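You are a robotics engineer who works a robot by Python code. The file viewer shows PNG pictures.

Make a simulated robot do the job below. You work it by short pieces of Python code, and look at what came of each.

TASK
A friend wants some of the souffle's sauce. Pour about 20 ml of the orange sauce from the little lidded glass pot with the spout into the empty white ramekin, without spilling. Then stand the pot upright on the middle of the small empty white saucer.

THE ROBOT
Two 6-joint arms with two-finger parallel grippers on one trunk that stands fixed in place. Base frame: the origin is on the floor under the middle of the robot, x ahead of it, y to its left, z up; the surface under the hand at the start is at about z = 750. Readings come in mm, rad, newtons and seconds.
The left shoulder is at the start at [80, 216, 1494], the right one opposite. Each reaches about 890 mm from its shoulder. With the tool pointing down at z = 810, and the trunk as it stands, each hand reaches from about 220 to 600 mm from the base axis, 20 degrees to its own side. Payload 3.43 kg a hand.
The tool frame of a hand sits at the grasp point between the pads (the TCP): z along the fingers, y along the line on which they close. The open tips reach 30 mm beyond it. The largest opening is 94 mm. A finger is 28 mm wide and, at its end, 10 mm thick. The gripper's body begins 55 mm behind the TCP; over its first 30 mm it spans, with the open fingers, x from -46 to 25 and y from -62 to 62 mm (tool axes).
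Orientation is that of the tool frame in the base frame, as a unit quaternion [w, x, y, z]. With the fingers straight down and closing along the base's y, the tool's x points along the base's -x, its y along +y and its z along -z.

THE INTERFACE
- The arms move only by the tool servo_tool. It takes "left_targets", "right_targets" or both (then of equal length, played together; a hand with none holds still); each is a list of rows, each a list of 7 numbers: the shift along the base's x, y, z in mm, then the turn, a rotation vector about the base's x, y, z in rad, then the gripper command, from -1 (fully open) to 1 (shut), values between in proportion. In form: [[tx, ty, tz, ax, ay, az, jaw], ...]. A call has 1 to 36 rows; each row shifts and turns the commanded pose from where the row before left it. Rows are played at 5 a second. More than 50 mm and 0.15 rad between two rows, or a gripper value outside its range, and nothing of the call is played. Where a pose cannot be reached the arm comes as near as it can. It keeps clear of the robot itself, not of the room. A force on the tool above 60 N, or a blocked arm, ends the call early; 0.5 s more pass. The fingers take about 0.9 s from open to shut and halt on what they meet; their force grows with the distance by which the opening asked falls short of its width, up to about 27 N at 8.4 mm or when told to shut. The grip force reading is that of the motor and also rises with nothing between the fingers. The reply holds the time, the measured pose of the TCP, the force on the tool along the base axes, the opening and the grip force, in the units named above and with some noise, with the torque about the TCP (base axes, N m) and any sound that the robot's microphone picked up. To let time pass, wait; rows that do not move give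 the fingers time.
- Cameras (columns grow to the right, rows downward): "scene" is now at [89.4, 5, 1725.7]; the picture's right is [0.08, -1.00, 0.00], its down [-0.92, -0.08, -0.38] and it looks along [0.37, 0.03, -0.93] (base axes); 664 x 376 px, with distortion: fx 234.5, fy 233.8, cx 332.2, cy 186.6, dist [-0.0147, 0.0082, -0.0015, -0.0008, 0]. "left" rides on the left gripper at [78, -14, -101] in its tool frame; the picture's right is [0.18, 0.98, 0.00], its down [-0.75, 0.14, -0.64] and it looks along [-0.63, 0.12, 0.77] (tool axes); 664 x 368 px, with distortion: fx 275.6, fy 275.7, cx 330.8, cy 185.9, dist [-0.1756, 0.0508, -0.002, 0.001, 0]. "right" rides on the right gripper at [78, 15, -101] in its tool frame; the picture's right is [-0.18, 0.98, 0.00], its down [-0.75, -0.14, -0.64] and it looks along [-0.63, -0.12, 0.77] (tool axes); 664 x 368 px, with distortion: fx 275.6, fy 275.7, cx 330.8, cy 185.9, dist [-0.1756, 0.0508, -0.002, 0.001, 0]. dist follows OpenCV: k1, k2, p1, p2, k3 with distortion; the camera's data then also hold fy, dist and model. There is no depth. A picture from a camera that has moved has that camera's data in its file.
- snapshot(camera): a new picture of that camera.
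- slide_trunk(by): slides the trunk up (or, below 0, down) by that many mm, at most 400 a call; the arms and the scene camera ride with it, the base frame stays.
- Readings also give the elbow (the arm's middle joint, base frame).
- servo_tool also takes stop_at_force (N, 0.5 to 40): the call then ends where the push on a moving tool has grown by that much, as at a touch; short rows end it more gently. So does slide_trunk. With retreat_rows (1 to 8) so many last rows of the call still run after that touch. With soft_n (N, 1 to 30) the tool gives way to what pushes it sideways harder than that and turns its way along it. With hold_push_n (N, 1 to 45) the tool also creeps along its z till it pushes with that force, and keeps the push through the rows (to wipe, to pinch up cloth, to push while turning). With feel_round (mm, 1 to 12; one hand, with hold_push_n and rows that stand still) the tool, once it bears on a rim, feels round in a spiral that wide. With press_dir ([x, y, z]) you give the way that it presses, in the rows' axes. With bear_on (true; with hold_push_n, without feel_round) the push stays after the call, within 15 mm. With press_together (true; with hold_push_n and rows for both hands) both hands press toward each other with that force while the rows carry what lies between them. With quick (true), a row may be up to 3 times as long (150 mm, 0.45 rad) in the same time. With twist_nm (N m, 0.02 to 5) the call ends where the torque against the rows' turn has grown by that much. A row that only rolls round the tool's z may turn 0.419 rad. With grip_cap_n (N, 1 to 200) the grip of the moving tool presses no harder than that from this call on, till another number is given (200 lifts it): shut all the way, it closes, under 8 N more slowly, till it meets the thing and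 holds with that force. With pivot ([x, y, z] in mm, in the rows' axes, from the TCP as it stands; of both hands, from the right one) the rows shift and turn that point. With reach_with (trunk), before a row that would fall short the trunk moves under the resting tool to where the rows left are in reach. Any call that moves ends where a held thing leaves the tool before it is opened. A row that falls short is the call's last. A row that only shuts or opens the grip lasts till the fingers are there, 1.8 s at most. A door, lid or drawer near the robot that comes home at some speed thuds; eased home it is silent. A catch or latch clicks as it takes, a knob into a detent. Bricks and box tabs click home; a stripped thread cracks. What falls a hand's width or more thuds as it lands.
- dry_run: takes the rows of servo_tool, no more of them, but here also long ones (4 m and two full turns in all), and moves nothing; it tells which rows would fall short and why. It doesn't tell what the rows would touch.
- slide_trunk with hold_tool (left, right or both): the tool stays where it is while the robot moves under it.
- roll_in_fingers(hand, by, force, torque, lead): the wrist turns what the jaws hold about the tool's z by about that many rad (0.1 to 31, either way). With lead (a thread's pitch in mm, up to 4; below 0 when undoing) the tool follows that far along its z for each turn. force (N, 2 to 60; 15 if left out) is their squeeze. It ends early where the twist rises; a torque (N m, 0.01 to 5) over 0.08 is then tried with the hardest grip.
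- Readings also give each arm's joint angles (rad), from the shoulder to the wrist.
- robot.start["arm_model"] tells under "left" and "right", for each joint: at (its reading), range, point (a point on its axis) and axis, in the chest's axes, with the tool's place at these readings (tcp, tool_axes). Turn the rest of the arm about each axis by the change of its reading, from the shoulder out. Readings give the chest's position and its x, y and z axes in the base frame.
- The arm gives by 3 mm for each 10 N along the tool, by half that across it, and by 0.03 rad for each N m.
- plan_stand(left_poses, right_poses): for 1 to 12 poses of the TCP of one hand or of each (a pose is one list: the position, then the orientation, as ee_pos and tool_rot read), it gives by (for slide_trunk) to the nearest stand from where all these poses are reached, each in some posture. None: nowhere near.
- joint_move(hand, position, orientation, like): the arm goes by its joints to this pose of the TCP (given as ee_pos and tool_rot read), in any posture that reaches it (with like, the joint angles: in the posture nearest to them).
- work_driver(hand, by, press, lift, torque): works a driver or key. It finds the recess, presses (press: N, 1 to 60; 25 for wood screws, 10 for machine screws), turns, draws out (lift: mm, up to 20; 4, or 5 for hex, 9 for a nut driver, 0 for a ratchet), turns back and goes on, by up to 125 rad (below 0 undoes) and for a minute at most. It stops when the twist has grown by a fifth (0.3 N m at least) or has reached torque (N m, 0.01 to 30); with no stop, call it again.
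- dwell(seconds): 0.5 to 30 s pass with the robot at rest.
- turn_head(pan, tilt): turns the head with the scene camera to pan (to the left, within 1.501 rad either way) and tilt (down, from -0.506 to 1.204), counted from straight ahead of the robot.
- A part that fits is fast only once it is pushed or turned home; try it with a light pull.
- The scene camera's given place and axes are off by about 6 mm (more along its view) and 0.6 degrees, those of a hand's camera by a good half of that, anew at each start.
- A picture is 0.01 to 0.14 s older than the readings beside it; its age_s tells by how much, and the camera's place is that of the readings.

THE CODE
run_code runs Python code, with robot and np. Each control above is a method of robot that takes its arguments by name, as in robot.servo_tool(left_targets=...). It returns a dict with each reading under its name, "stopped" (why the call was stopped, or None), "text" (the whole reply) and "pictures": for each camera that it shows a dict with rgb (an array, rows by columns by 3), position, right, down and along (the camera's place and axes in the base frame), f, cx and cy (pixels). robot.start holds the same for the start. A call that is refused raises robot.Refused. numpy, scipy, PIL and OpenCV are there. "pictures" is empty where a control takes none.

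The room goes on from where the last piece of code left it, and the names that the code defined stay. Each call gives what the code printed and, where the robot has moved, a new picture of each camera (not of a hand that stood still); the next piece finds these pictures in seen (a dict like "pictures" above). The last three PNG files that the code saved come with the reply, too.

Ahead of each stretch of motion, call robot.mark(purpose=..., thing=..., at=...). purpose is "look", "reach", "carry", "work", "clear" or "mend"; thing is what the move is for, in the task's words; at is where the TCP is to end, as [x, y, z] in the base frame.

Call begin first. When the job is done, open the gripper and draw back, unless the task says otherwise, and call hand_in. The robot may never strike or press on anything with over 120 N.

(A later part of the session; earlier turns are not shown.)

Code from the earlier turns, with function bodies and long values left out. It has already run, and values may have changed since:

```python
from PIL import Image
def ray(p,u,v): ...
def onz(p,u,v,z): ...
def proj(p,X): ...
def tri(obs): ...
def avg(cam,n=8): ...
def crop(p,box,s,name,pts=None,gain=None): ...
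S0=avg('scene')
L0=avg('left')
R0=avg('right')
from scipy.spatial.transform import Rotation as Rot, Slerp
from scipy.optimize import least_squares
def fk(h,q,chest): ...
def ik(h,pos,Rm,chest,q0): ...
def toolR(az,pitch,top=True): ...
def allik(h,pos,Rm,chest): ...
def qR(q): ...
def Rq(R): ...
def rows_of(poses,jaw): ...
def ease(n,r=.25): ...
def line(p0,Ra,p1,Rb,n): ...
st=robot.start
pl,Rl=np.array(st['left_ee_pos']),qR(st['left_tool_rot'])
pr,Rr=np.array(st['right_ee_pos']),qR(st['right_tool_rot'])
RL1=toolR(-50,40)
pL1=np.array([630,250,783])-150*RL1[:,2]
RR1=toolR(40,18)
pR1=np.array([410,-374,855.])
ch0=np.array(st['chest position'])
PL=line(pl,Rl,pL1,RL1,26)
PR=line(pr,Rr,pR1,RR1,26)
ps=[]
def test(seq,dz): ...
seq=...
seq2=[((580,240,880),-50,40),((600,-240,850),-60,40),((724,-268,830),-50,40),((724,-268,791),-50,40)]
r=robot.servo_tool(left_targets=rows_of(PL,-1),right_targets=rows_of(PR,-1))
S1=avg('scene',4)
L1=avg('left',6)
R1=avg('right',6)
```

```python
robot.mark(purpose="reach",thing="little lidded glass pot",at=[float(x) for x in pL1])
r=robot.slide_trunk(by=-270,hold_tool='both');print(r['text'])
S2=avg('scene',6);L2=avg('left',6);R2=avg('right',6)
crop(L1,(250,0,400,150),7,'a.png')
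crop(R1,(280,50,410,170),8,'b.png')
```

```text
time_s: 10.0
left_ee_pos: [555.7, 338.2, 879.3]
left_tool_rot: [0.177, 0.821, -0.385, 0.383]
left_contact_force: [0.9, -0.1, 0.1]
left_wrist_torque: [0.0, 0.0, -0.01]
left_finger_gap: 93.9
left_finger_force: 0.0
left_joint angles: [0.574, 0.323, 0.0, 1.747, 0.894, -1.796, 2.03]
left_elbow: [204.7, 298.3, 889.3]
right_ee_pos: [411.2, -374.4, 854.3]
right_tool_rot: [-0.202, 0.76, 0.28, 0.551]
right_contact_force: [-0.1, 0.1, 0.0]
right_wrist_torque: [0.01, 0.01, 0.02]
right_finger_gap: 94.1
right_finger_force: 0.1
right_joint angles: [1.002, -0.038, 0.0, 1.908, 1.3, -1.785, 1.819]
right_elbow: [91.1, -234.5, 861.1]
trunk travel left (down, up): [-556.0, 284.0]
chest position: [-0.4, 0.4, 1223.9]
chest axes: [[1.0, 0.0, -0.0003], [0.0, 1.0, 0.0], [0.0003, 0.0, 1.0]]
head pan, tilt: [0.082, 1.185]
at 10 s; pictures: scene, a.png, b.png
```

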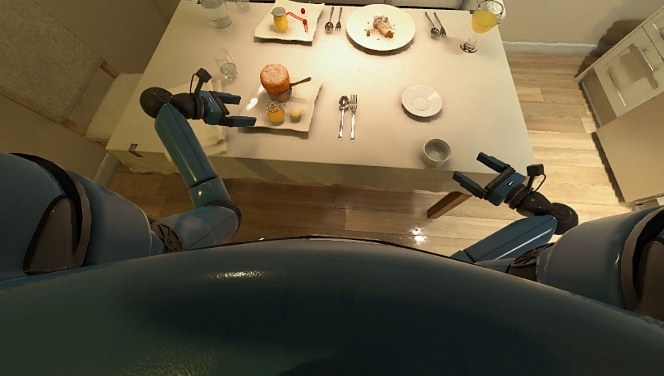

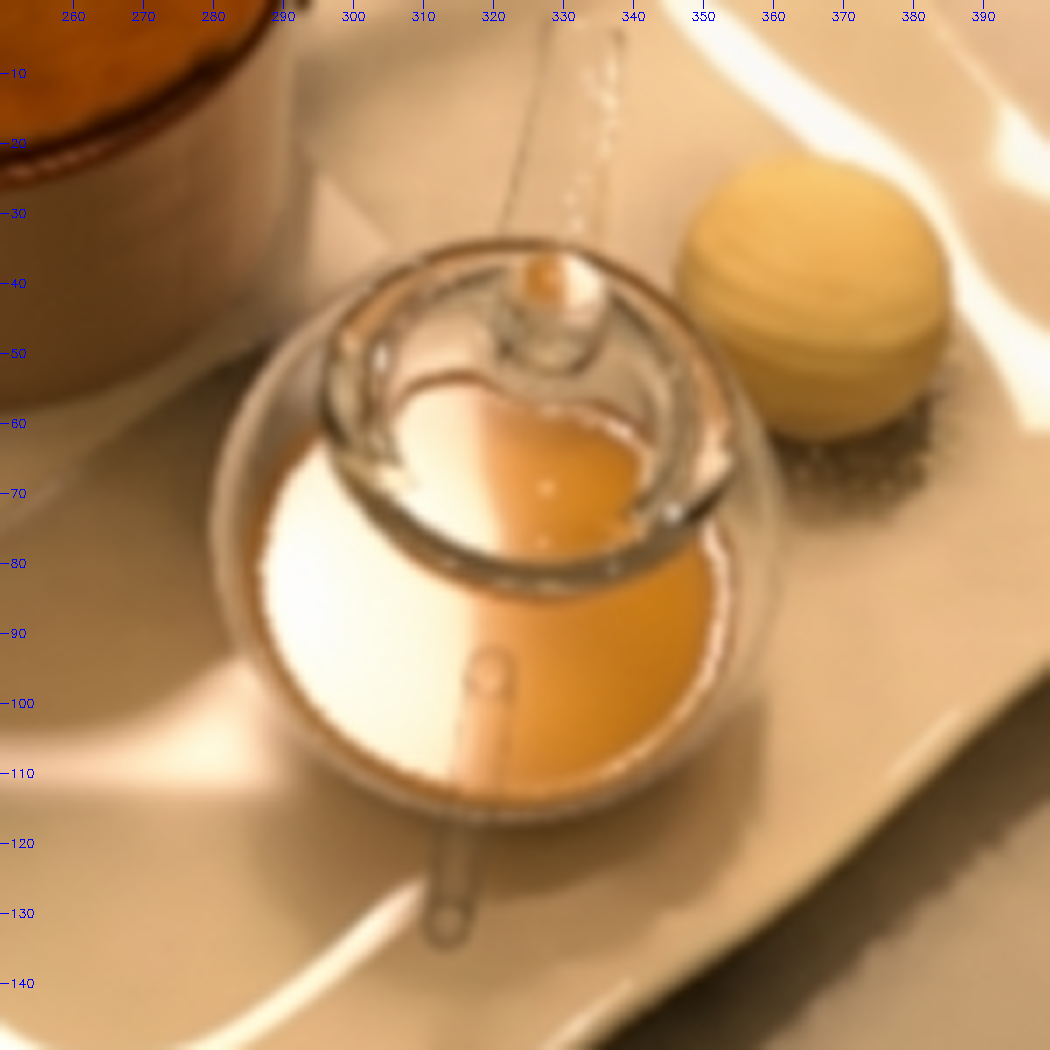

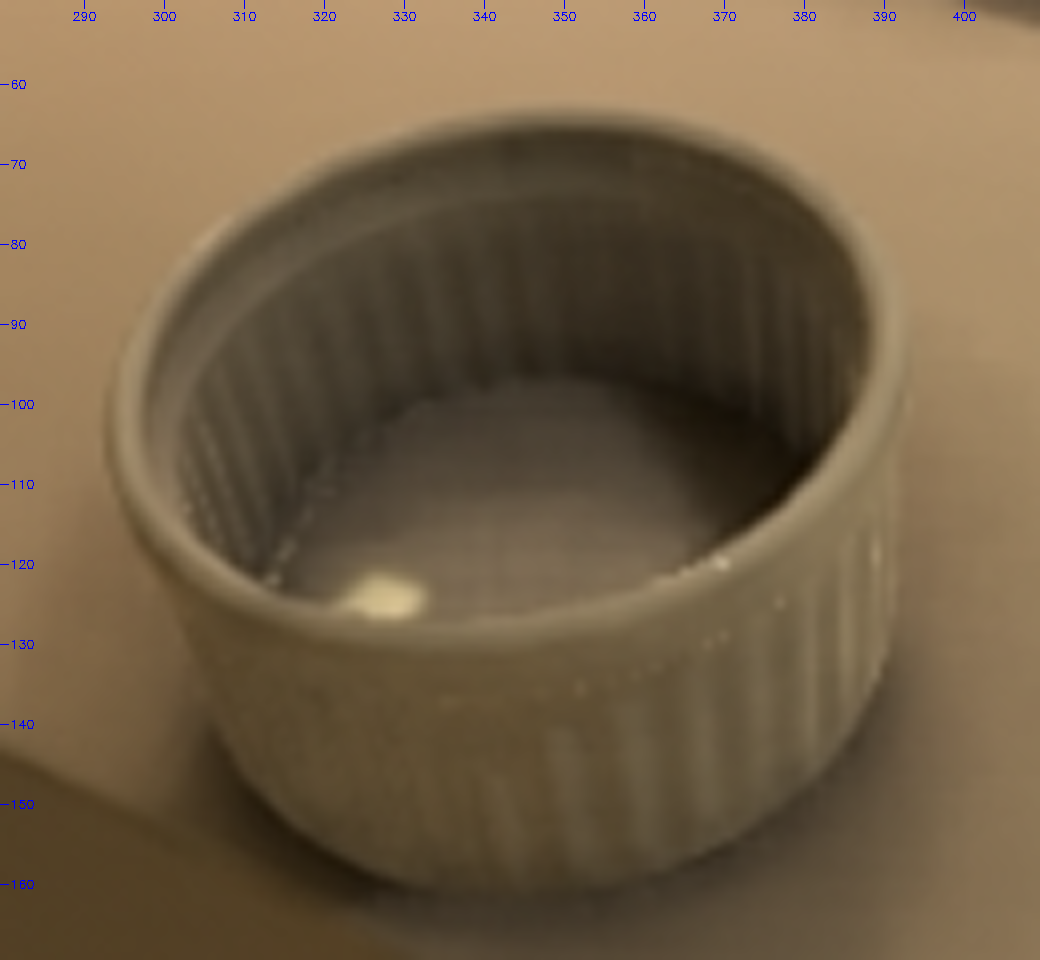

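```python
def fitcircle(obs,x0,fixz=None):
    def f(x):
        z=x[2] if fixz is None else fixz
        return [np.linalg.norm(onz(p,u,v,z)[:2]-x[:2])-x[3] for p,pts in obs for u,v in pts]
    s=least_squares(f,x0)
    if fixz is not None: s.x[2]=fixz
    return s.x.round(1),np.round(np.std(s.fun),2)
def c2p(box,s,pts): return [(box[0]+x/s-.5,box[1]+y/s-.5) for x,y in pts]
def circ(c,n=60): 
    t=np.linspace(0,2*np.pi,n,endpoint=False);return np.stack([c[0]+c[3]*np.cos(t),c[1]+c[3]*np.sin(t),c[2]+0*t],1)
rimR1=c2p((280,50),8,[(128,420),(170,300),(300,182),(450,128),(580,118),(740,148),(850,225),(886,320),(850,440),(730,555),(580,615),(430,635),(280,610),(170,530)])
rimR0=c2p((260,40),5,[(62,262),(90,180),(160,122),(238,107),(330,133),(388,200),(404,270),(380,350),(320,408),(240,427),(150,404),(85,340)])
RIM,e=fitcircle([(R1,rimR1),(R0,rimR0)],[503,-296,800,43]);print('rim',RIM,e)
flR1=c2p((280,50),8,[(280,560),(320,470),(410,402),(500,380),(600,376)])
flR0=c2p((260,40),5,[(160,325),(200,345),(245,352),(295,341),(345,300),(372,255)])
print('floor',fitcircle([(R1,flR1),(R0,flR0)],[503,-296,760,35]))
baseR1=c2p((280,50),8,[(250,795),(330,860),(420,888),(520,895),(650,875),(780,810),(860,725)])
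baseR0=c2p((260,40),5,[(170,80),(235,60),(300,73)])
print('base',fitcircle([(R1,baseR1),(R0,baseR0)],[503,-296,752,38]))
lidL1=c2p((250,0),7,[(322,400),(350,315),(430,255),(520,238),(620,262),(700,330),(738,430),(715,510),(640,575),(550,594),(450,570),(360,495)])
lidL0=c2p((85,80),10,[(262,450),(290,375),(380,352),(480,380),(560,450),(608,550),(585,640),(490,675),(400,645),(310,560)])
print('lid',fitcircle([(L1,lidL1),(L0,lidL0)],[630,250,812,22]))
bodyL1=c2p((250,0),7,[(210,520),(235,405),(300,318),(225,620),(290,725),(400,800),(510,824),(620,803),(720,725),(775,620),(784,540),(765,445)])
bodyL0=c2p((85,80),10,[(262,350),(305,250),(400,175),(520,146),(630,172),(730,245),(795,340),(822,440),(808,535),(750,620),(660,668)])
def fitsph(obs,x0):
    def f(x):
        out=[];S=np.array([1/x[3],1/x[3],1/x[4]])
        for p,pts in obs:
            for u,v in pts:
                o,d=ray(p,u,v);o=(o-x[:3])*S;d=d*S;d/=np.linalg.norm(d)
                out.append((np.linalg.norm(o-d*(o@d))-1)*x[3])
        return out
    s=least_squares(f,x0);return s.x.round(1),np.std(s.fun).round(2)
print('body',fitsph([(L1,bodyL1),(L0,bodyL0)],[630,250,783,35,30]))
print('knob',tri([(L1,329,42),(L0,119.5,138.5)]))
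print('handle top root',tri([(L1,319.5,96),(L0,144.5,117)]))
print('plate corner',tri([(L1,258,216),(L0,226,93)]),tri([(L1,446,66),(L0,37,58)]))
print('ball',tri([(L1,365.7,42),(L0,99,114.5)]))
crop(S2,(235,55,335,145),10,'a.png',gain=.7)
crop(R1,(120,0,240,50),8,'b.png')
crop(R1,(355,0,495,60),7,'c.png')
```

```text
rim [ 505.5 -299.8  803.    42.2] 1.92
floor (array([ 507.3, -298.9,  770.8,   31.9]), np.float64(1.23))
base (array([ 507.3, -299.8,  765.4,   46.7]), np.float64(1.05))
lid (array([628.1, 258.7, 817.6,  23.4]), np.float64(1.73))
body (array([630.3, 257.1, 787.4,  36.6,  30.9]), np.float64(2.12))
knob (array([629.1, 256.6, 834.2]), [2.7, 2.7])
handle top root (array([609.4, 280.8, 808.7]), [2.6, 2.6])
plate corner (array([576.3, 378. , 777.9]), [0.6, 0.6]) (array([565.9, 131.2, 771.7]), [3.3, 3.3])
ball (array([639.4, 180. , 766.8]), [4.1, 4.1])
at 10 s; pictures: a.png, b.png, c.png
```

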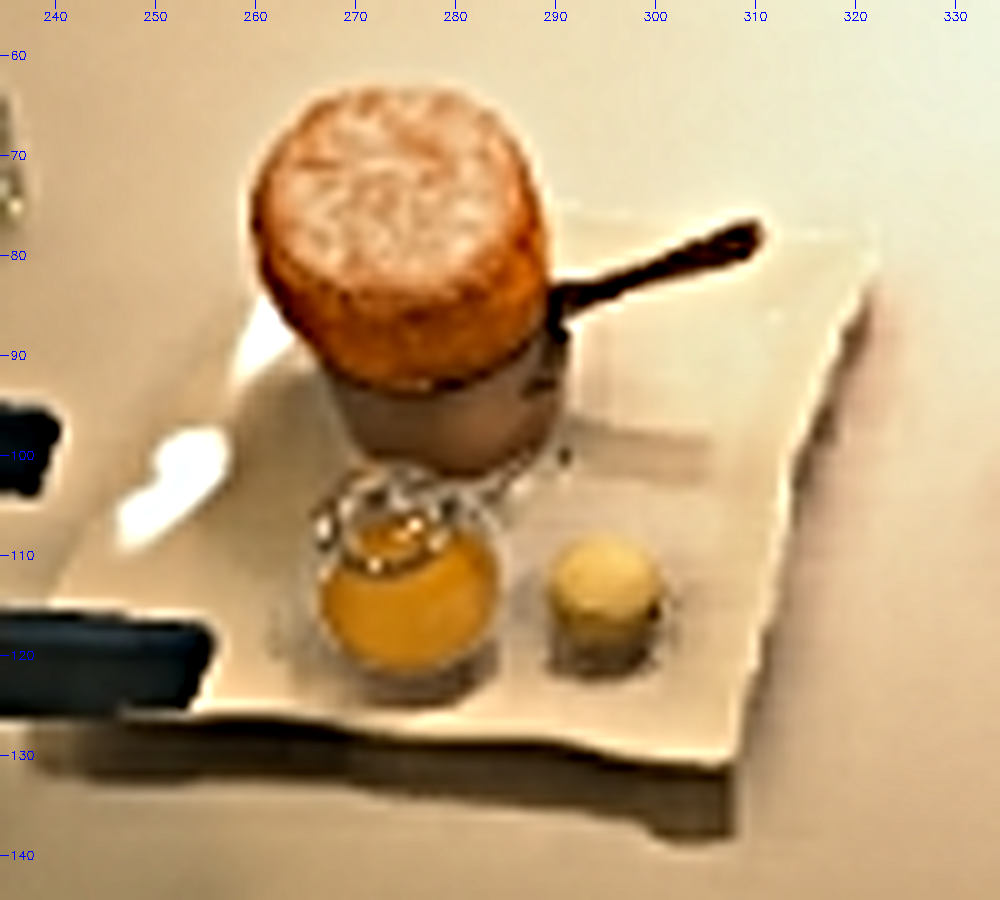

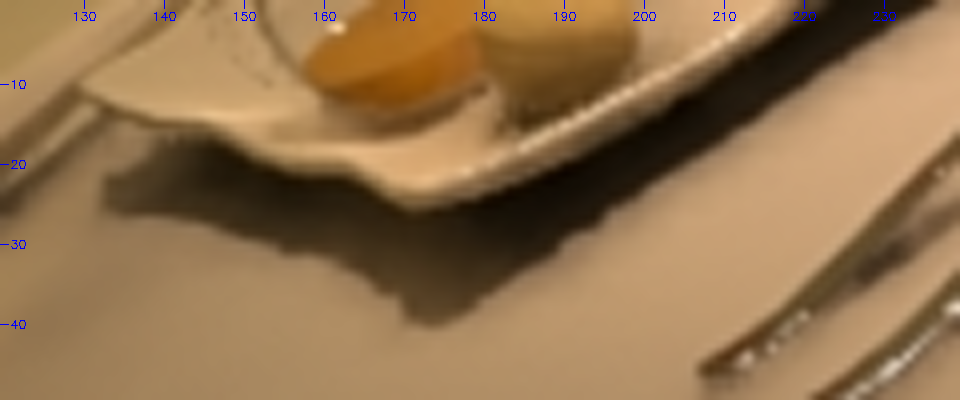

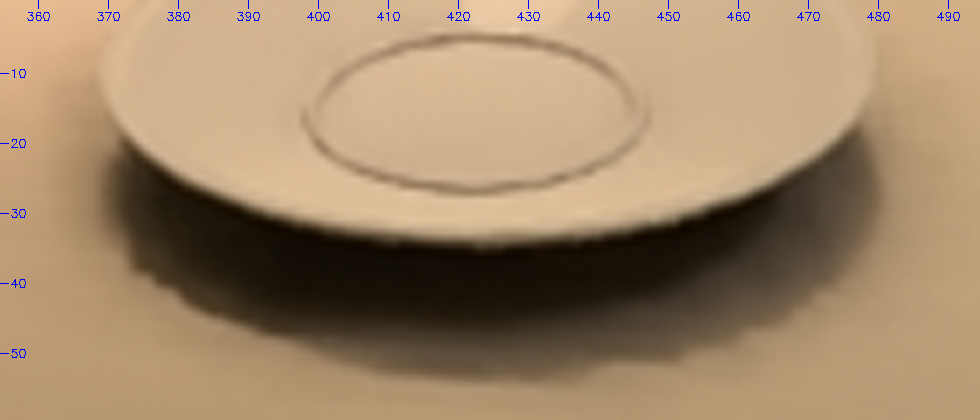

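```python
crop(L1,(150,90,510,300),4,'a.png',gain=1)
crop(R1,(150,90,510,300),4,'b.png',gain=1)
ims=[]
for p,box in[(L0,(0,40,100,210)),(L1,(420,0,520,170)),(R0,(460,50,560,220)),(S2,(295,60,395,230))]:
    crop(p,box,4,'t.png');ims.append(np.array(Image.open('t.png')))
import os;os.remove('t.png')
Image.fromarray(np.hstack(ims)).save('c.png')
```

```text
at 10 s; pictures: a.png, b.png, c.png
```

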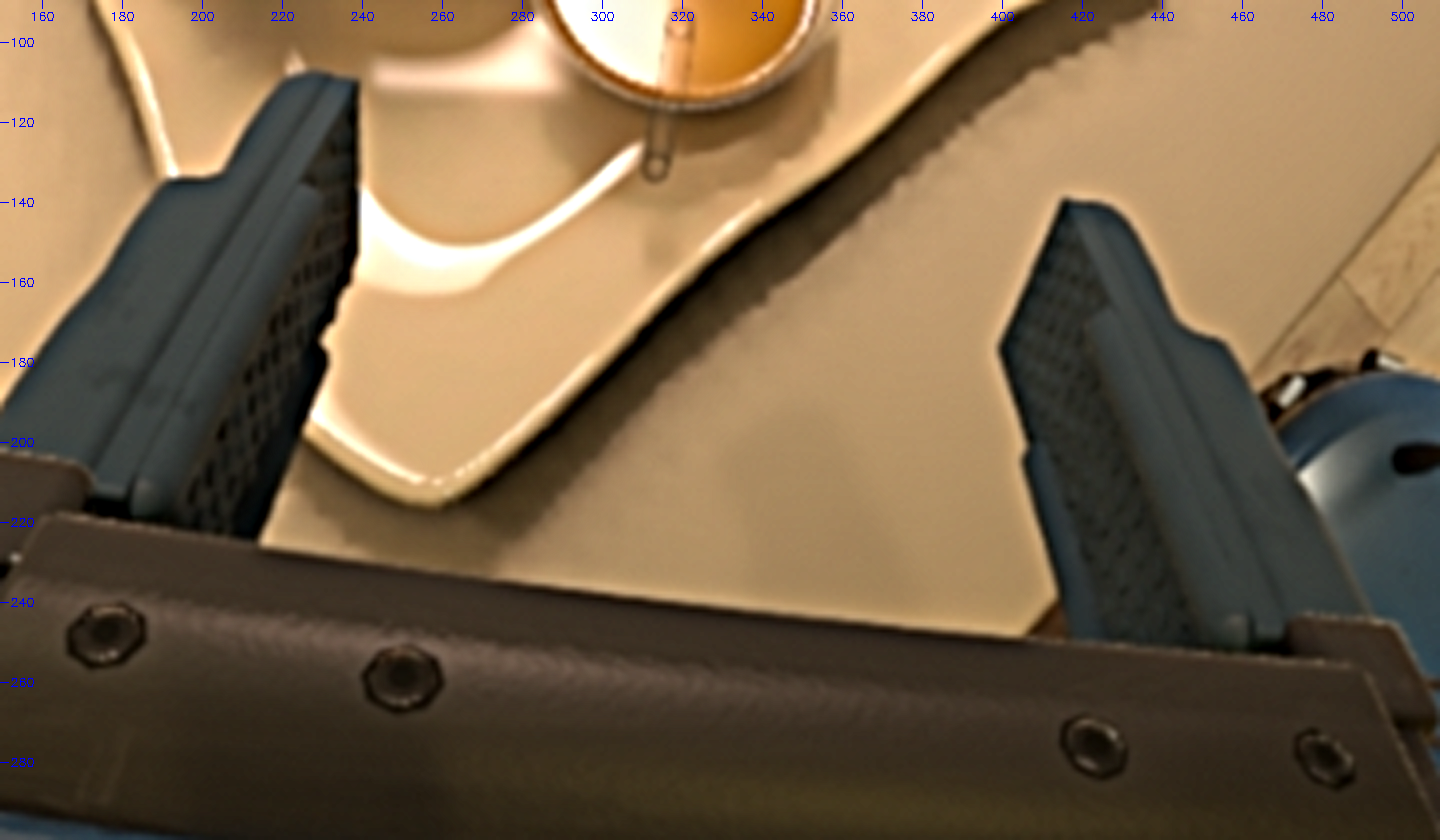

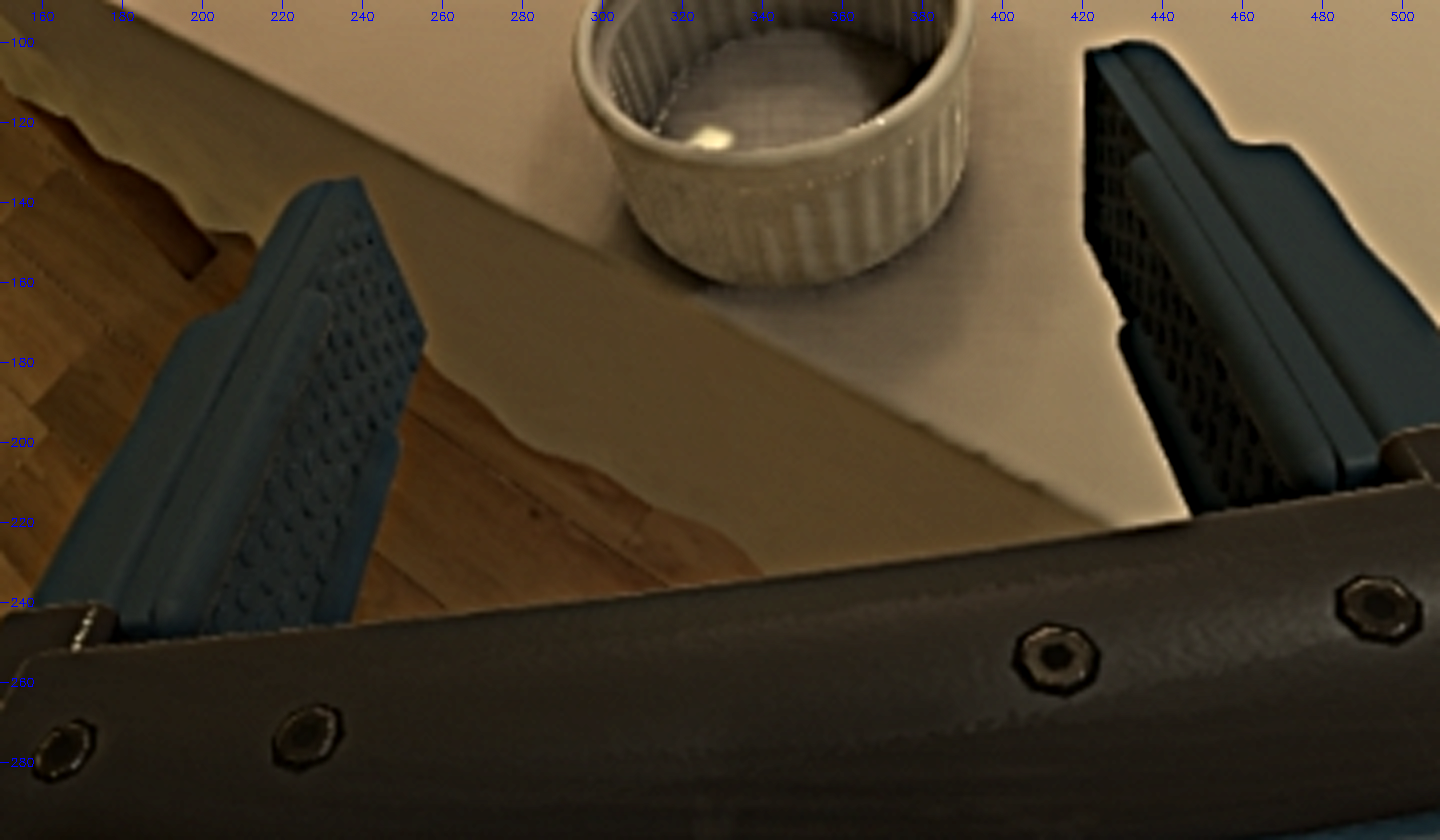

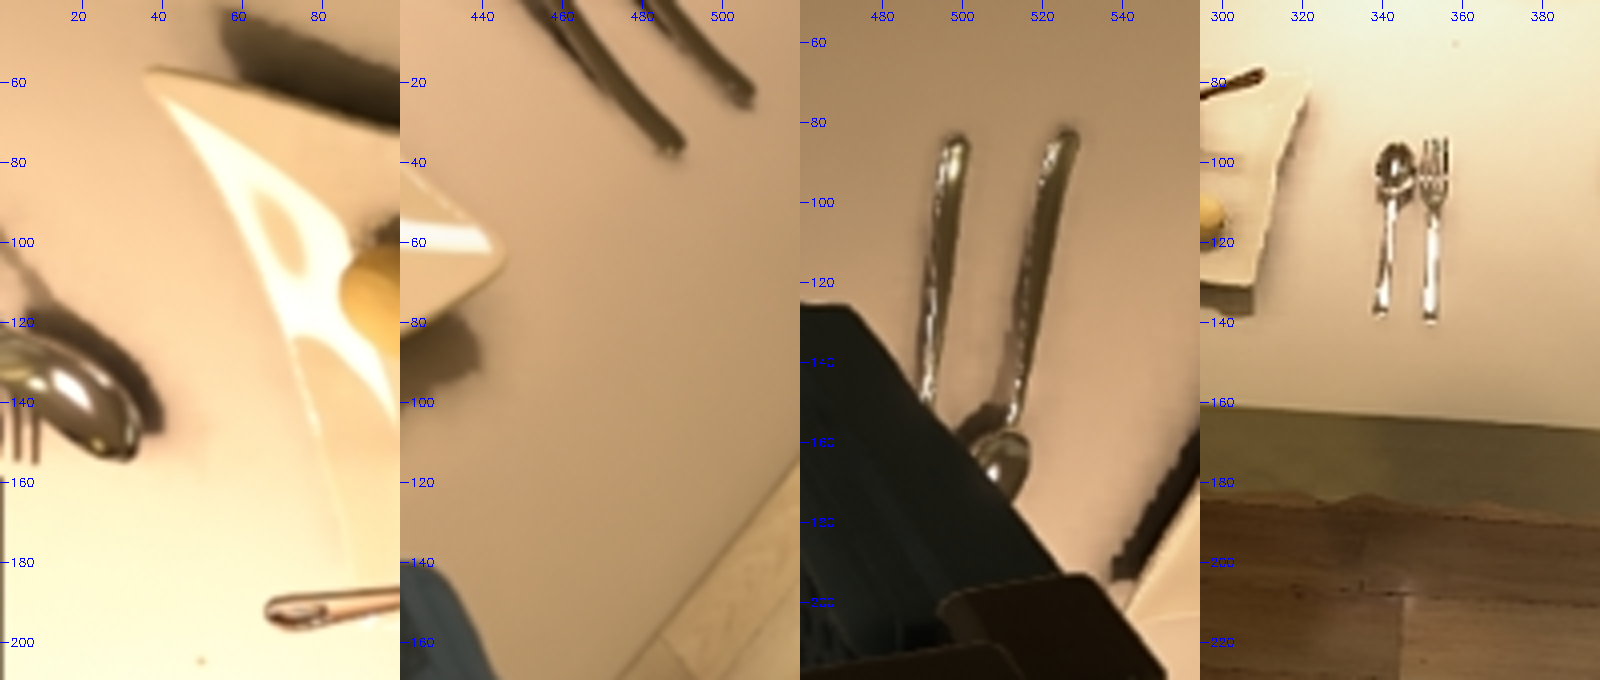

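```python
for p,c in[(L0,'left'),(L1,'left'),(L2,'left'),(R0,'right'),(R1,'right'),(R2,'right'),(S0,'scene'),(S1,'scene'),(S2,'scene')]: p['cam']=c
def camtool(h,n=12):
    Ps=[];Ms=[]
    for i in range(n):
        r=robot.snapshot(camera=h);p=r['pictures'][h]
        rr=r if h+'_tool_rot' in r else rlast
        R=qR(rr[h+'_tool_rot']);Ps.append(R.T@(p['position']-rr[h+'_ee_pos']));Ms.append(R.T@np.stack([p['right'],p['down'],p['along']],1))
    q=dict(p);M=np.mean(Ms,0);q.update(position=np.mean(Ps,0),right=M[:,0],down=M[:,1],along=M[:,2],cam=h);print(h,q['position'],np.std(Ps,0),list(r.keys())[:6]);return q
rlast=r
TL=camtool('left');TR=camtool('right')
OFF={c:np.zeros(6) for c in('left','right','scene')}
def cal(p,off=None):
    o=(off or OFF)[p['cam']];M=np.stack([p['right'],p['down'],p['along']],1);q=dict(p)
    q['position']=p['position']+M@o[:3];M=M@Rot.from_rotvec(o[3:]/1000).as_matrix()
    q['right'],q['down'],q['along']=M.T;return q
fl=c2p((150,90),4,[(359,79),(1063,199),(999,349),(106,635),(403,678),(1094,746),(1325,758)])
fr=c2p((150,90),4,[(359,177),(1085,49),(428,337),(1084,240),(64,750),(307,737),(1057,659),(1379,609)])
PTS={'spoon':[(L1,490,37),(R0,526.5,81),(S2,339.7,139),(R1,207.5,46),(S0,338.8,172.7)],
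 'fork':[(L1,507.7,25),(R0,498.8,82.5),(S2,352,140.3),(R1,221,52),(S0,348,173.5)],
 'panh':[(L0,66,192.5),(S0,316.2,125.2),(R0,587.7,202.5),(S2,310.7,77.8)],
 'knob':[(L1,329,42),(L0,119.5,138.5)],
 'hroot':[(L1,319.5,96),(L0,144.5,117)],
 'ball':[(L1,365.7,42),(L0,99.3,114.5),(S0,304.3,151.2),(R0,620.3,122),(S2,295,113.2)],
 'crumb':[(L0,49.7,204.7),(S2,358.3,70.5),(S0,333.3,96)]}
siR1=c2p((355,0),7,[(305,115),(350,63),(480,37),(600,62),(645,115),(590,170),(475,190),(360,168)])
siR0=c2p((260,40),5,[(362,802),(390,752),(455,732),(515,755),(535,795),(510,842),(445,863),(385,843)])
CIRC={'rim':([(R1,rimR1),(R0,rimR0)],[505,-300,800,42]),'lid':([(L1,lidL1),(L0,lidL0)],[630,255,815,23]),'sau':([(R1,siR1),(R0,siR0)],[730,-275,757,32])}
SPH=[(L1,bodyL1),(L0,bodyL0)]
def BA():
    x0=np.r_[np.zeros(18),[13,30,25,-65,24,45],np.concatenate([tri(o)[0] for o in PTS.values()]),np.concatenate([c[1] for c in CIRC.values()]),[630,255,785,36,31]]
    def f(x):
        off={'left':x[:6],'right':x[6:12],'scene':x[12:18]};a,zt,b,d,c1,c2=x[18:24];res=[];cache={}
        def C(p):
            if id(p) not in cache: cache[id(p)]=cal(p,off)
            return cache[id(p)]
        res+=list(x[:18]/np.r_[[2.5,2.5,3,5,5,5]*2,4,4,7,9,9,9]);res+=[(zt-30)/.7,(a-13)/2,(b-25)/2]
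        res+=list((proj(C(TL),[(a,-47,zt),(a,47,zt),(-a,47,zt),(b,-c2,d),(b,-c1,d),(b,c1,d),(b,c2,d)])-fl).ravel()/.7)
        res+=list((proj(C(TR),[(a,-47,zt),(a,47,zt),(-a,-47,zt),(-a,47,zt),(b,-c2,d),(b,-c1,d),(b,c1,d),(b,c2,d)])-fr).ravel()/.7)
        k=24
        for o in PTS.values():
            for p,u,v in o: res+=list((proj(C(p),x[k:k+3])[0]-[u,v])/.8)
            k+=3
        for o,_ in CIRC.values():
            c=x[k:k+4];k+=4
            res+=[(np.linalg.norm(onz(C(p),u,v,c[2])[:2]-c[:2])-c[3])/1.5 for p,pts in o for u,v in pts]
        s=x[k:];S=np.array([1/s[3],1/s[3],1/s[4]])
        for p,pts in SPH:
            for u,v in pts:
                o,dd=ray(C(p),u,v);o=(o-s[:3])*S;dd=dd*S;dd/=np.linalg.norm(dd);res.append((np.linalg.norm(o-dd*(o@dd))-1)*s[3]/1.8)
        return np.array(res)
    s=least_squares(f,x0);x=s.x;sd=np.sqrt(np.diag(np.linalg.inv(s.jac.T@s.jac)))
    OFF.update(left=x[:6],right=x[6:12],scene=x[12:18]);print(OFF,x[18:24],'rms',s.fun.std());k=24;out={}
    for n in PTS: out[n]=x[k:k+3];print(n,x[k:k+3],sd[k:k+3]);k+=3
    for n in CIRC: out[n]=x[k:k+4];print(n,x[k:k+4],sd[k:k+4]);k+=4
    out['body']=x[k:];print('body',x[k:],sd[k:]);print(s.fun[21:100]);return out
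G=BA()
```

```text
left [  76.79  -14.58 -100.92] [0. 0. 0.] ['stopped', 'text', 'taken', 'pictures']
right [  78.68   12.5  -102.46] [0. 0. 0.] ['stopped', 'text', 'taken', 'pictures']
{'left': array([  1.89,  -2.45,  -0.97, -10.04,   5.17,  -4.04]), 'right': array([ 1.08,  0.13,  6.46, -5.77,  3.73, -1.94]), 'scene': array([-10.88, -11.31,  -5.65, -19.93,   8.34,   9.94])} [ 13.71  28.64  23.96 -63.7   21.46  39.1 ] rms 2.1674140417465533
spoon [555.53  19.9  749.86] [0.85 0.98 1.04]
fork [552.29 -24.22 749.2 ] [0.86 0.98 1.06]
panh [743.16 133.85 837.11] [1.31 1.05 1.25]
knob [630.67 255.35 832.08] [3.06 3.96 5.73]
hroot [611.   279.19 805.24] [1.82 2.37 4.62]
ball [636.3  186.29 772.72] [0.75 0.81 1.04]
crumb [871.45  -4.39 776.07] [3.46 3.2  2.92]
rim [ 511.62 -298.35  794.02   42.64] [0.81 0.54 0.96 0.35]
lid [630.05 256.66 814.1   23.74] [2.01 2.58 3.86 0.5 ]
sau [ 735.06 -272.74  756.62   32.58] [2.12 0.75 1.45 0.41]
body [630.77 257.05 786.08  36.69  31.16] [2.26 2.86 4.9  1.06 3.97]
[ 1.95  0.25  0.72 -0.03 -0.4   1.4   0.16 -1.14 -0.16 -0.46 -0.16  0.36 -0.17  0.73  0.58 -1.1   0.43  0.68  0.85 -0.59 -0.02 -1.35 -0.27 -0.49
 -0.17 -0.51 -0.14  0.51  0.05  0.94  0.9   0.33 -0.21  0.64 -0.38 -0.99 -0.13  1.61 -1.61 -3.08  0.42 -0.39 -0.1   0.03 -0.29 -0.53 -0.26  1.39
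 -1.24 -2.44 -0.25 -0.09 -0.71 -2.2  -0.22 -1.52  0.16 -1.42 -0.27  0.03 -0.36 -0.21 -0.49  0.01 -0.59 -0.45  0.87 -0.27  0.9  -0.61 -1.47 -1.25
 -0.33  0.24 -0.34 -0.71  1.11  5.02 -9.8 ]
at 10 s; pictures: none, as the robot has not moved
```

```python
del PTS['crumb']
for h,T,ps_ in(('left',TL,[(L0,st['left_ee_pos'],st['left_tool_rot']),(L1,[555.9,338.3,879.3],[.178,.82,-.385,.384]),(L2,r['left_ee_pos'],r['left_tool_rot'])]),('right',TR,[(R0,st['right_ee_pos'],st['right_tool_rot']),(R1,[409.9,-374.5,854.5],[-.202,.761,.279,.551]),(R2,r['right_ee_pos'],r['right_tool_rot'])])):
    A=[qR(q).T@(p['position']-np.array(e)) for p,e,q in ps_];B=[qR(q).T@np.stack([p['right'],p['down'],p['along']],1) for p,e,q in ps_]
    print(h,A,[b[:,2].round(4).tolist() for b in B],[p['position'] for p,e,q in ps_])
    M=np.mean(B[:2],0);T.update(position=np.mean(A[:2],0),right=M[:,0],down=M[:,1],along=M[:,2])
G=BA()
```

```text
left [array([  79.3 ,  -14.7 , -100.64]), array([ 76.94, -13.12, -99.65]), array([  76.79,  -14.58, -100.92])] [[-0.6327, 0.118, 0.7653], [-0.6304, 0.1187, 0.7671], [-0.6289, 0.1174, 0.7685]] [array([ 430.9,  484.4, 1106.3]), array([ 548.3,  367.2, 1002.3]), array([ 548.7,  368.5, 1003.1])]
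right [array([  77.47,   14.15, -101.  ]), array([  78.37,   14.48, -100.74]), array([  78.68,   12.5 , -102.46])] [[-0.6318, -0.1187, 0.766], [-0.6302, -0.1191, 0.7673], [-0.6316, -0.1182, 0.7663]] [array([ 381.6, -244.9, 1132.9]), array([ 364.9, -431.6,  960.4]), array([ 363.7, -431. ,  961. ])]
{'left': array([ 0.98, -1.19,  0.  , -5.1 ,  6.19, -1.58]), 'right': array([-1.11,  0.7 ,  5.62, -4.2 ,  7.12, -0.53]), 'scene': array([-0.14,  0.57,  1.83, -0.82, -5.45,  4.01])} [ 13.68  29.18  24.16 -63.28  21.26  38.74] rms 0.4912024674767009
spoon [555.8   20.99 750.46] [0.85 0.99 1.04]
fork [552.52 -23.27 749.8 ] [0.86 0.98 1.06]
panh [743.13 135.3  837.54] [1.31 1.05 1.24]
knob [631.41 254.65 830.02] [3.26 4.25 6.09]
hroot [611.31 279.07 803.86] [1.9  2.48 4.82]
ball [635.91 187.62 773.82] [0.75 0.81 1.03]
rim [ 510.09 -298.7   795.72   42.47] [0.81 0.54 0.96 0.35]
lid [630.67 255.92 812.05  23.86] [2.11 2.73 4.08 0.52]
sau [ 733.34 -273.14  758.3    32.53] [2.13 0.75 1.45 0.41]
body [631.45 256.18 783.8   36.92  31.18] [2.32 2.95 5.04 1.08 4.  ]
[ 0.83  0.29  0.27 -0.42 -0.73  1.14  0.01 -0.55 -0.11 -0.12  0.03  0.06  0.01  0.21  0.03 -0.84  0.2   0.85  0.25 -0.26 -0.28 -1.21 -0.23 -0.14
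  0.11 -0.32  0.    0.26 -0.16  0.55  0.57  0.19  0.21  1.26 -0.1  -0.06 -0.19  1.41 -0.61 -0.92  0.08 -0.53  0.47  0.63  0.13  0.46 -0.23  1.17
 -0.14 -0.19 -0.1   1.59  0.43 -0.12  0.02 -1.98  0.67 -0.21  0.03 -0.    0.04  0.02 -0.13  0.   -0.16 -0.12  0.84 -0.16  0.87  0.58 -0.53  0.79
 -0.1   0.19 -0.07  0.27 -0.24 -0.39  0.19]
at 10 s; pictures: none, as the robot has not moved
```

```python
cL0,cL1,cR0,cR1,cS2,cS0=map(cal,(L0,L1,R0,R1,S2,S0))
def sil(p,s,n=60):
    S=np.array([s[3],s[3],s[4]]);o=(p['position']-s[:3])/S;D=np.linalg.norm(o);o/=D
    a=np.cross(o,[0,0,1]);a/=np.linalg.norm(a);b=np.cross(o,a);t=np.linspace(0,2*np.pi,n)[:,None]
    return s[:3]+S*(o/D+np.sqrt(1-1/D**2)*(a*np.cos(t)+b*np.sin(t)))
sauceL1=c2p((250,0),7,[(247,560),(275,465),(265,660),(330,745),(420,793),(510,808),(610,788),(700,715),(738,620),(735,560)])
for z in(770,775,780,785,790): print(z,fitcircle([(cL1,sauceL1)],[630,255,z,33],z))
panL1=c2p((250,0),7,[(0,170),(100,140),(200,85),(270,10)]);panS=c2p((235,55),10,[(330,372),(380,389),(430,391),(490,372),(535,330)]);panL0=c2p((85,80),10,[(450,878),(550,870),(650,885)])
PAN,e=fitcircle([(cL1,panL1),(cS2,panS),(cL0,panL0)],[722,255,820,42]);print('pan rim',PAN,e)
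print('souffle top',fitcircle([(cS2,c2p((235,55),10,[(252,210),(300,125),(400,88),(500,120),(545,210)]))],[722,255,855,45],855))
print('spout',tri([(cL0,106.5,149.5),(cR0,635.5,148.5)]),tri([(cL0,106.5,149.5),(cR0,635.5,148.5),(cL1,333,2)]))
B=G['body']
def model(p): return np.vstack([proj(p,sil(p,B)),proj(p,circ(G['lid'])),proj(p,circ([B[0],B[1],779,34])),proj(p,circ(PAN))])
crop(cS2,(245,65,315,135),14,'a.png',model(cS2))
crop(cR1,(135,0,205,35),14,'b.png',model(cR1))
crop(cL1,(200,0,400,150),6,'c.png',model(cL1))
print([onz(cL1,*uv,z) for uv,z in[((313.5,131),795),((319.5,96),804),((333,2),806),((329,42),830)]])
```

```text
770 (array([632.2, 253.7, 770. ,  33.5]), np.float64(0.16))
775 (array([630.4, 256.1, 775. ,  32.8]), np.float64(0.16))
780 (array([628.6, 258.5, 780. ,  32.1]), np.float64(0.16))
785 (array([626.8, 261. , 785. ,  31.3]), np.float64(0.15))
790 (array([625. , 263.4, 790. ,  30.6]), np.float64(0.15))
pan rim [736.2 262.  810.2  47.2] 1.45
souffle top (array([730.9, 260.1, 855. ,  50.5]), np.float64(1.23))
spout (array([672.3, 205.3, 803.3]), [0.9, 0.9]) (array([672.9, 205.1, 803.7]), [0.3, 1.6, 1.4])
[array([594.55, 299.7 , 795.  ]), array([611.19, 279.06, 804.  ]), array([672.99, 206.02, 806.  ]), array([631.41, 254.64, 830.  ])]
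at 10 s; pictures: a.png, b.png, c.png
```

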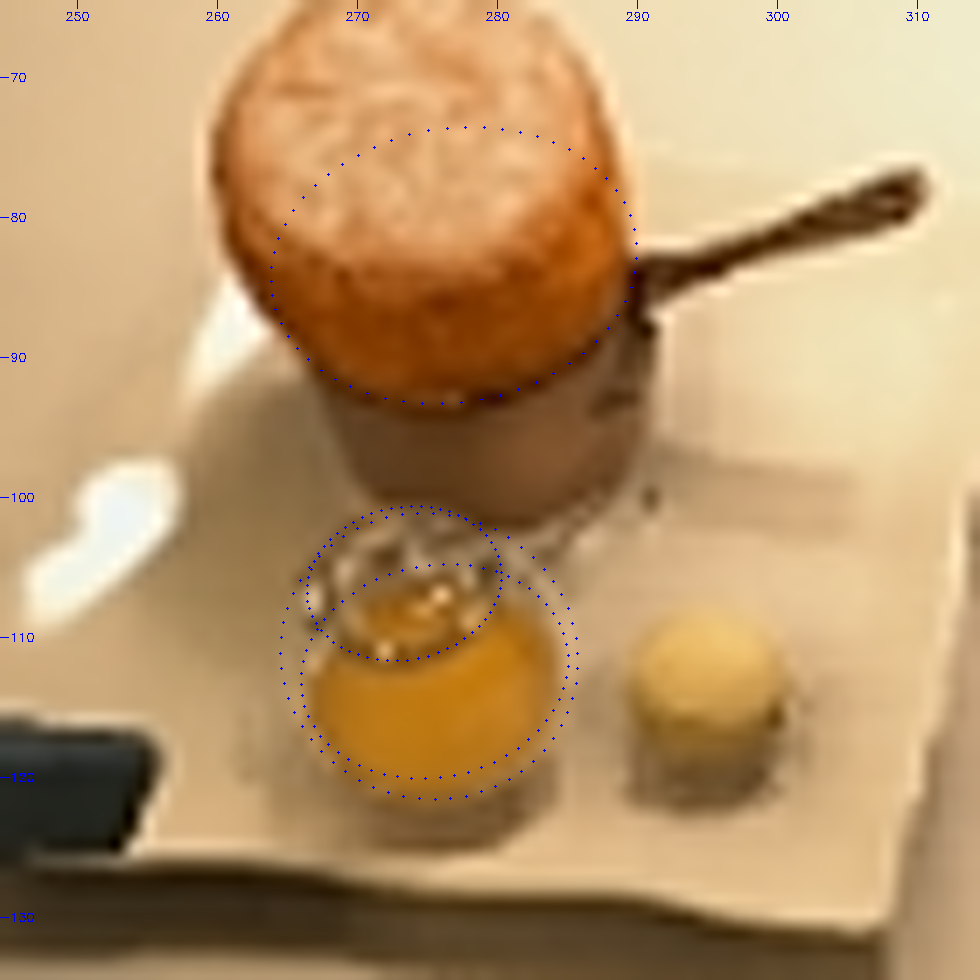

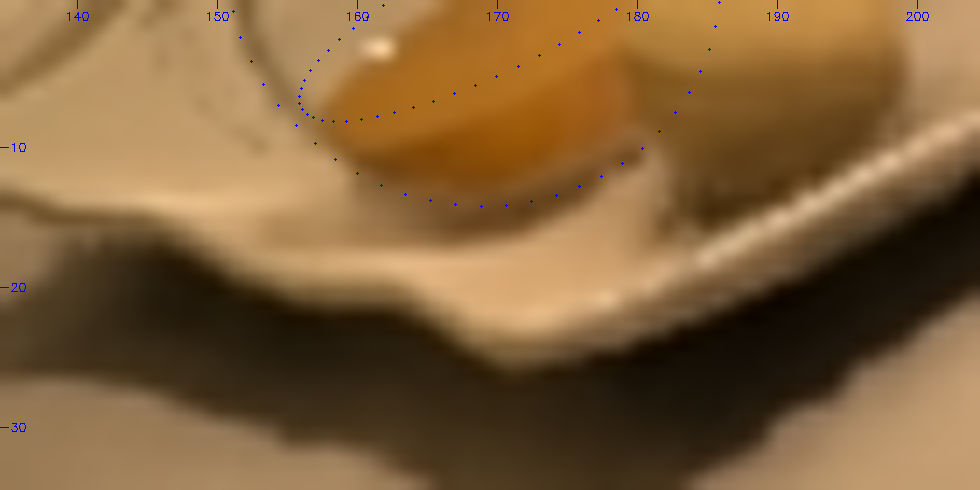

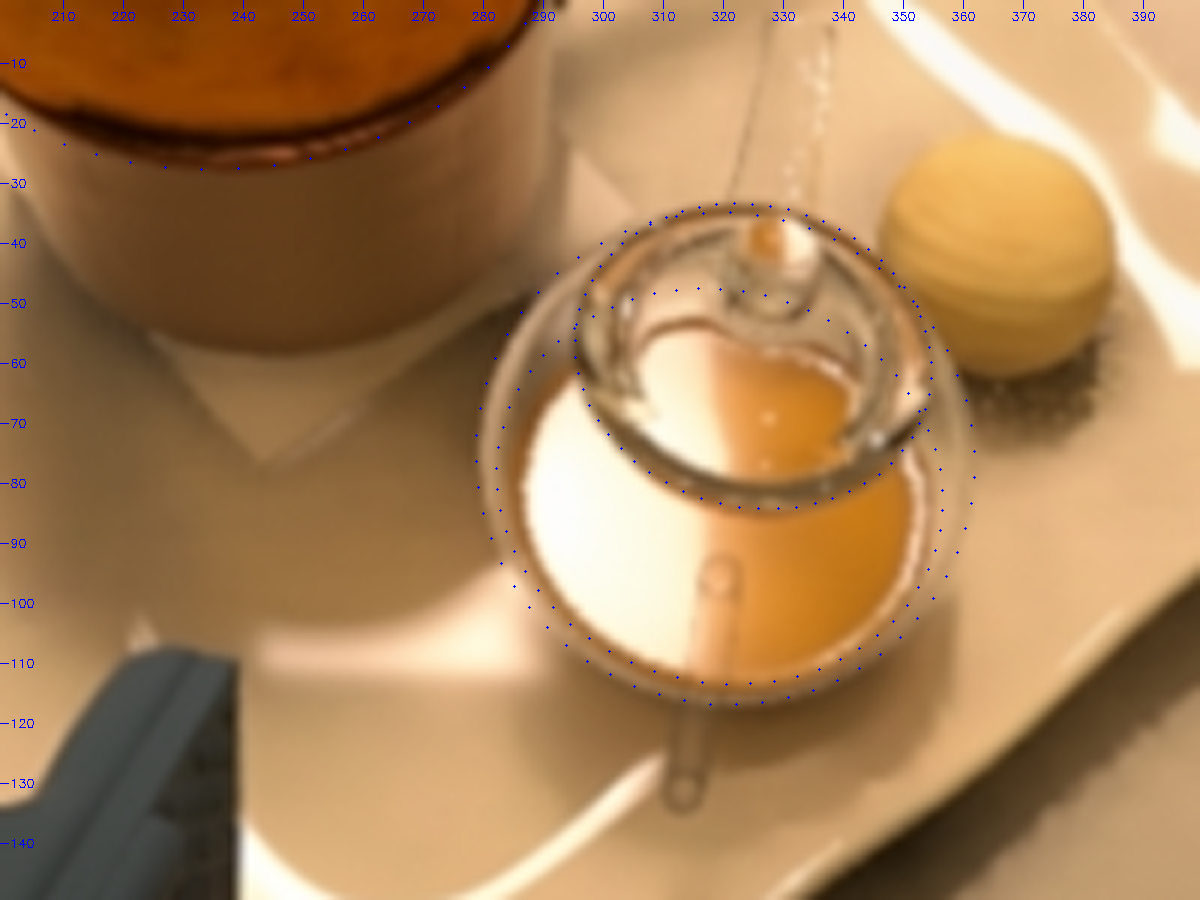

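```python
eL1=c2p((150,90),4,[(500,462),(600,372),(700,277),(800,198),(900,100),(1000,25)])
eL0=c2p((30,50),5,[(100,48),(200,80),(300,108),(400,120),(500,128),(600,150),(700,168),(800,172),(900,185)])
eS=c2p((235,55),10,[(200,716),(300,722),(400,738),(500,742),(600,750),(700,763)])
eR1=c2p((135,0),14,[(100,215),(190,235),(260,283),(380,297),(450,345)])
for z in(762,767,772,777):
    print(z)
    for p,e in((cL1,eL1),(cL0,eL0),(cS2,eS),(cR1,eR1)):
        X=np.array([onz(p,*uv,z) for uv in e]);o=np.argsort(X[:,1]);print('  ',np.interp([190,220,250,280,310],X[o,1],X[o,0]))
crop(L1,(130,0,460,230),4,'a.png',gain=1.5)
```

```text
762
   [573.94 575.39 575.21 574.79 575.42]
   [577.17 576.44 576.26 578.81 578.88]
   [575.46 575.97 575.15 577.93 579.08]
   [574.8  579.51 579.86 580.53 585.56]
767
   [573.41 574.65 574.78 574.15 574.9 ]
   [575.11 574.48 573.79 576.46 576.93]
   [571.98 572.42 571.59 574.62 575.53]
   [571.54 575.26 573.   578.15 579.8 ]
772
   [572.88 573.9  574.35 573.51 574.38]
   [572.57 572.5  571.33 574.12 574.97]
   [568.49 568.86 568.03 571.31 571.99]
   [569.11 568.4  570.57 574.16 574.06]
777
   [572.35 573.15 573.93 572.88 573.86]
   [569.83 570.43 569.2  571.78 573.01]
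   [565.01 565.3  564.66 568.01 568.44]
   [563.81 562.99 568.19 568.4  568.38]
at 10 s; pictures: a.png
```

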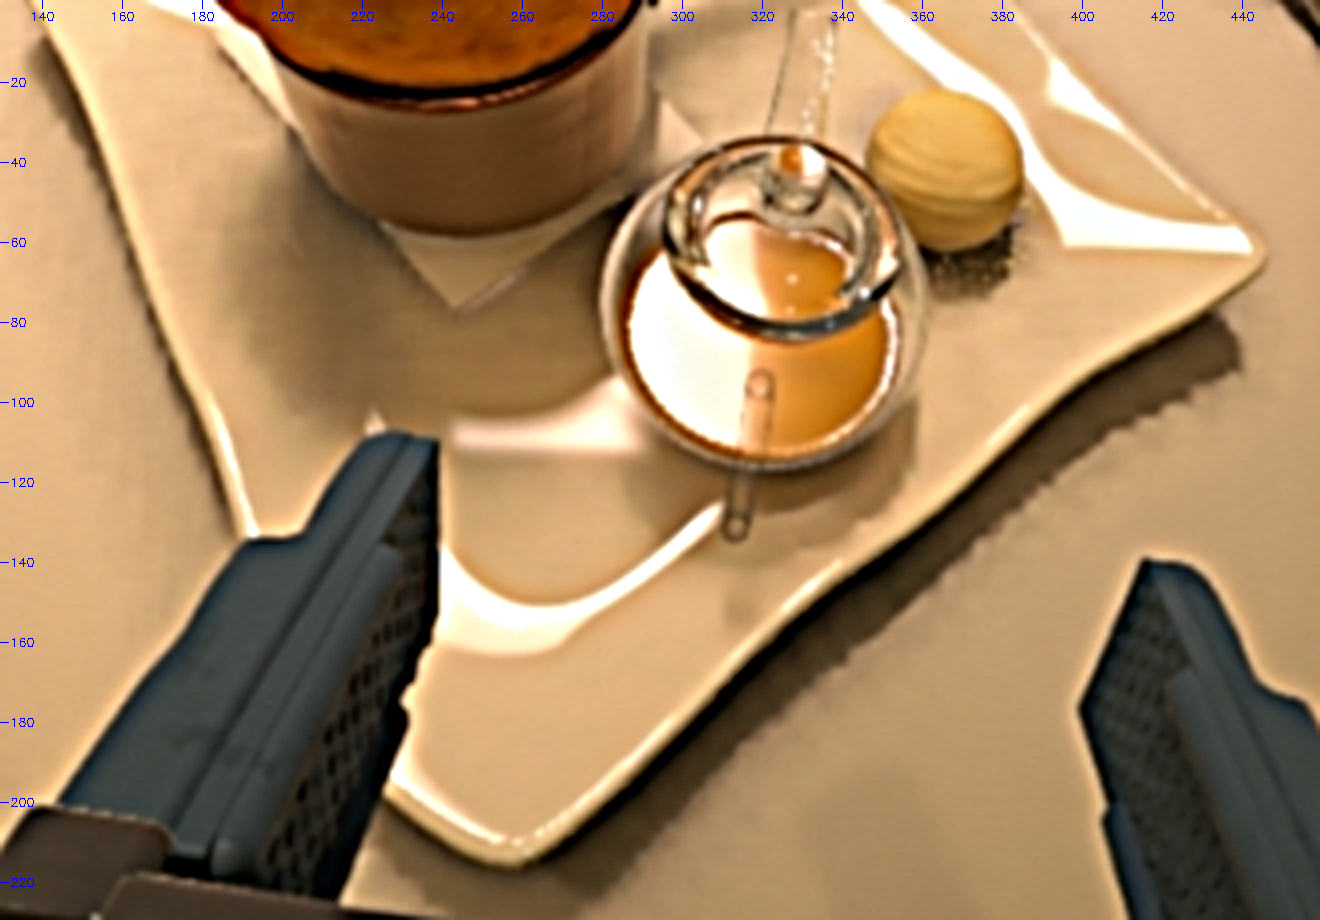

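```python
POT=np.array([631.3,255.8,783.8])
RG=toolR(-50,40);pG=POT-RG@np.array([-3.5,0,14])
cmdL=(pL1.copy(),RL1.copy())
def goL(poses,jaw,**k):
    global cmdL,r
    r=robot.servo_tool(left_targets=rows_of([cmdL]+list(poses),jaw),**k);cmdL=poses[-1]
    print({k:r[k] for k in('stopped','time_s','left_ee_pos','left_contact_force','left_wrist_torque','left_finger_gap','left_finger_force')},'cmd',cmdL[0],'rot err',Rot.from_matrix(qR(r['left_tool_rot'])@cmdL[1].T).as_rotvec()*57.3)
    for l in r['text'].split('\n'):
        if any(w in l for w in('sound','heard','mean','short')): print(l)
    return r
def pic(c,n=6):
    p=avg(c,n);p['cam']=c;return p
robot.mark(purpose="reach",thing="little lidded glass pot",at=[float(x) for x in pG])
goL(line(*cmdL,pG-48*RG[:,2],RG,8)[1:],-0.79)
L3=pic('left');cL3=cal(L3)
crop(cL3,(180,0,440,200),5,'a.png',model(cL3))
```

```text
{'stopped': None, 'time_s': 11.9, 'left_ee_pos': [602.2, 289.4, 826.6], 'left_contact_force': [-0.2, 0.2, 0.0], 'left_wrist_torque': [0.03, -0.02, 0.02], 'left_finger_gap': 84.1, 'left_finger_force': 0.1} cmd [602.22 290.46 826.33] rot err [ 0.23 -0.13 -0.13]
at 12 s; pictures: scene, left, a.png
```

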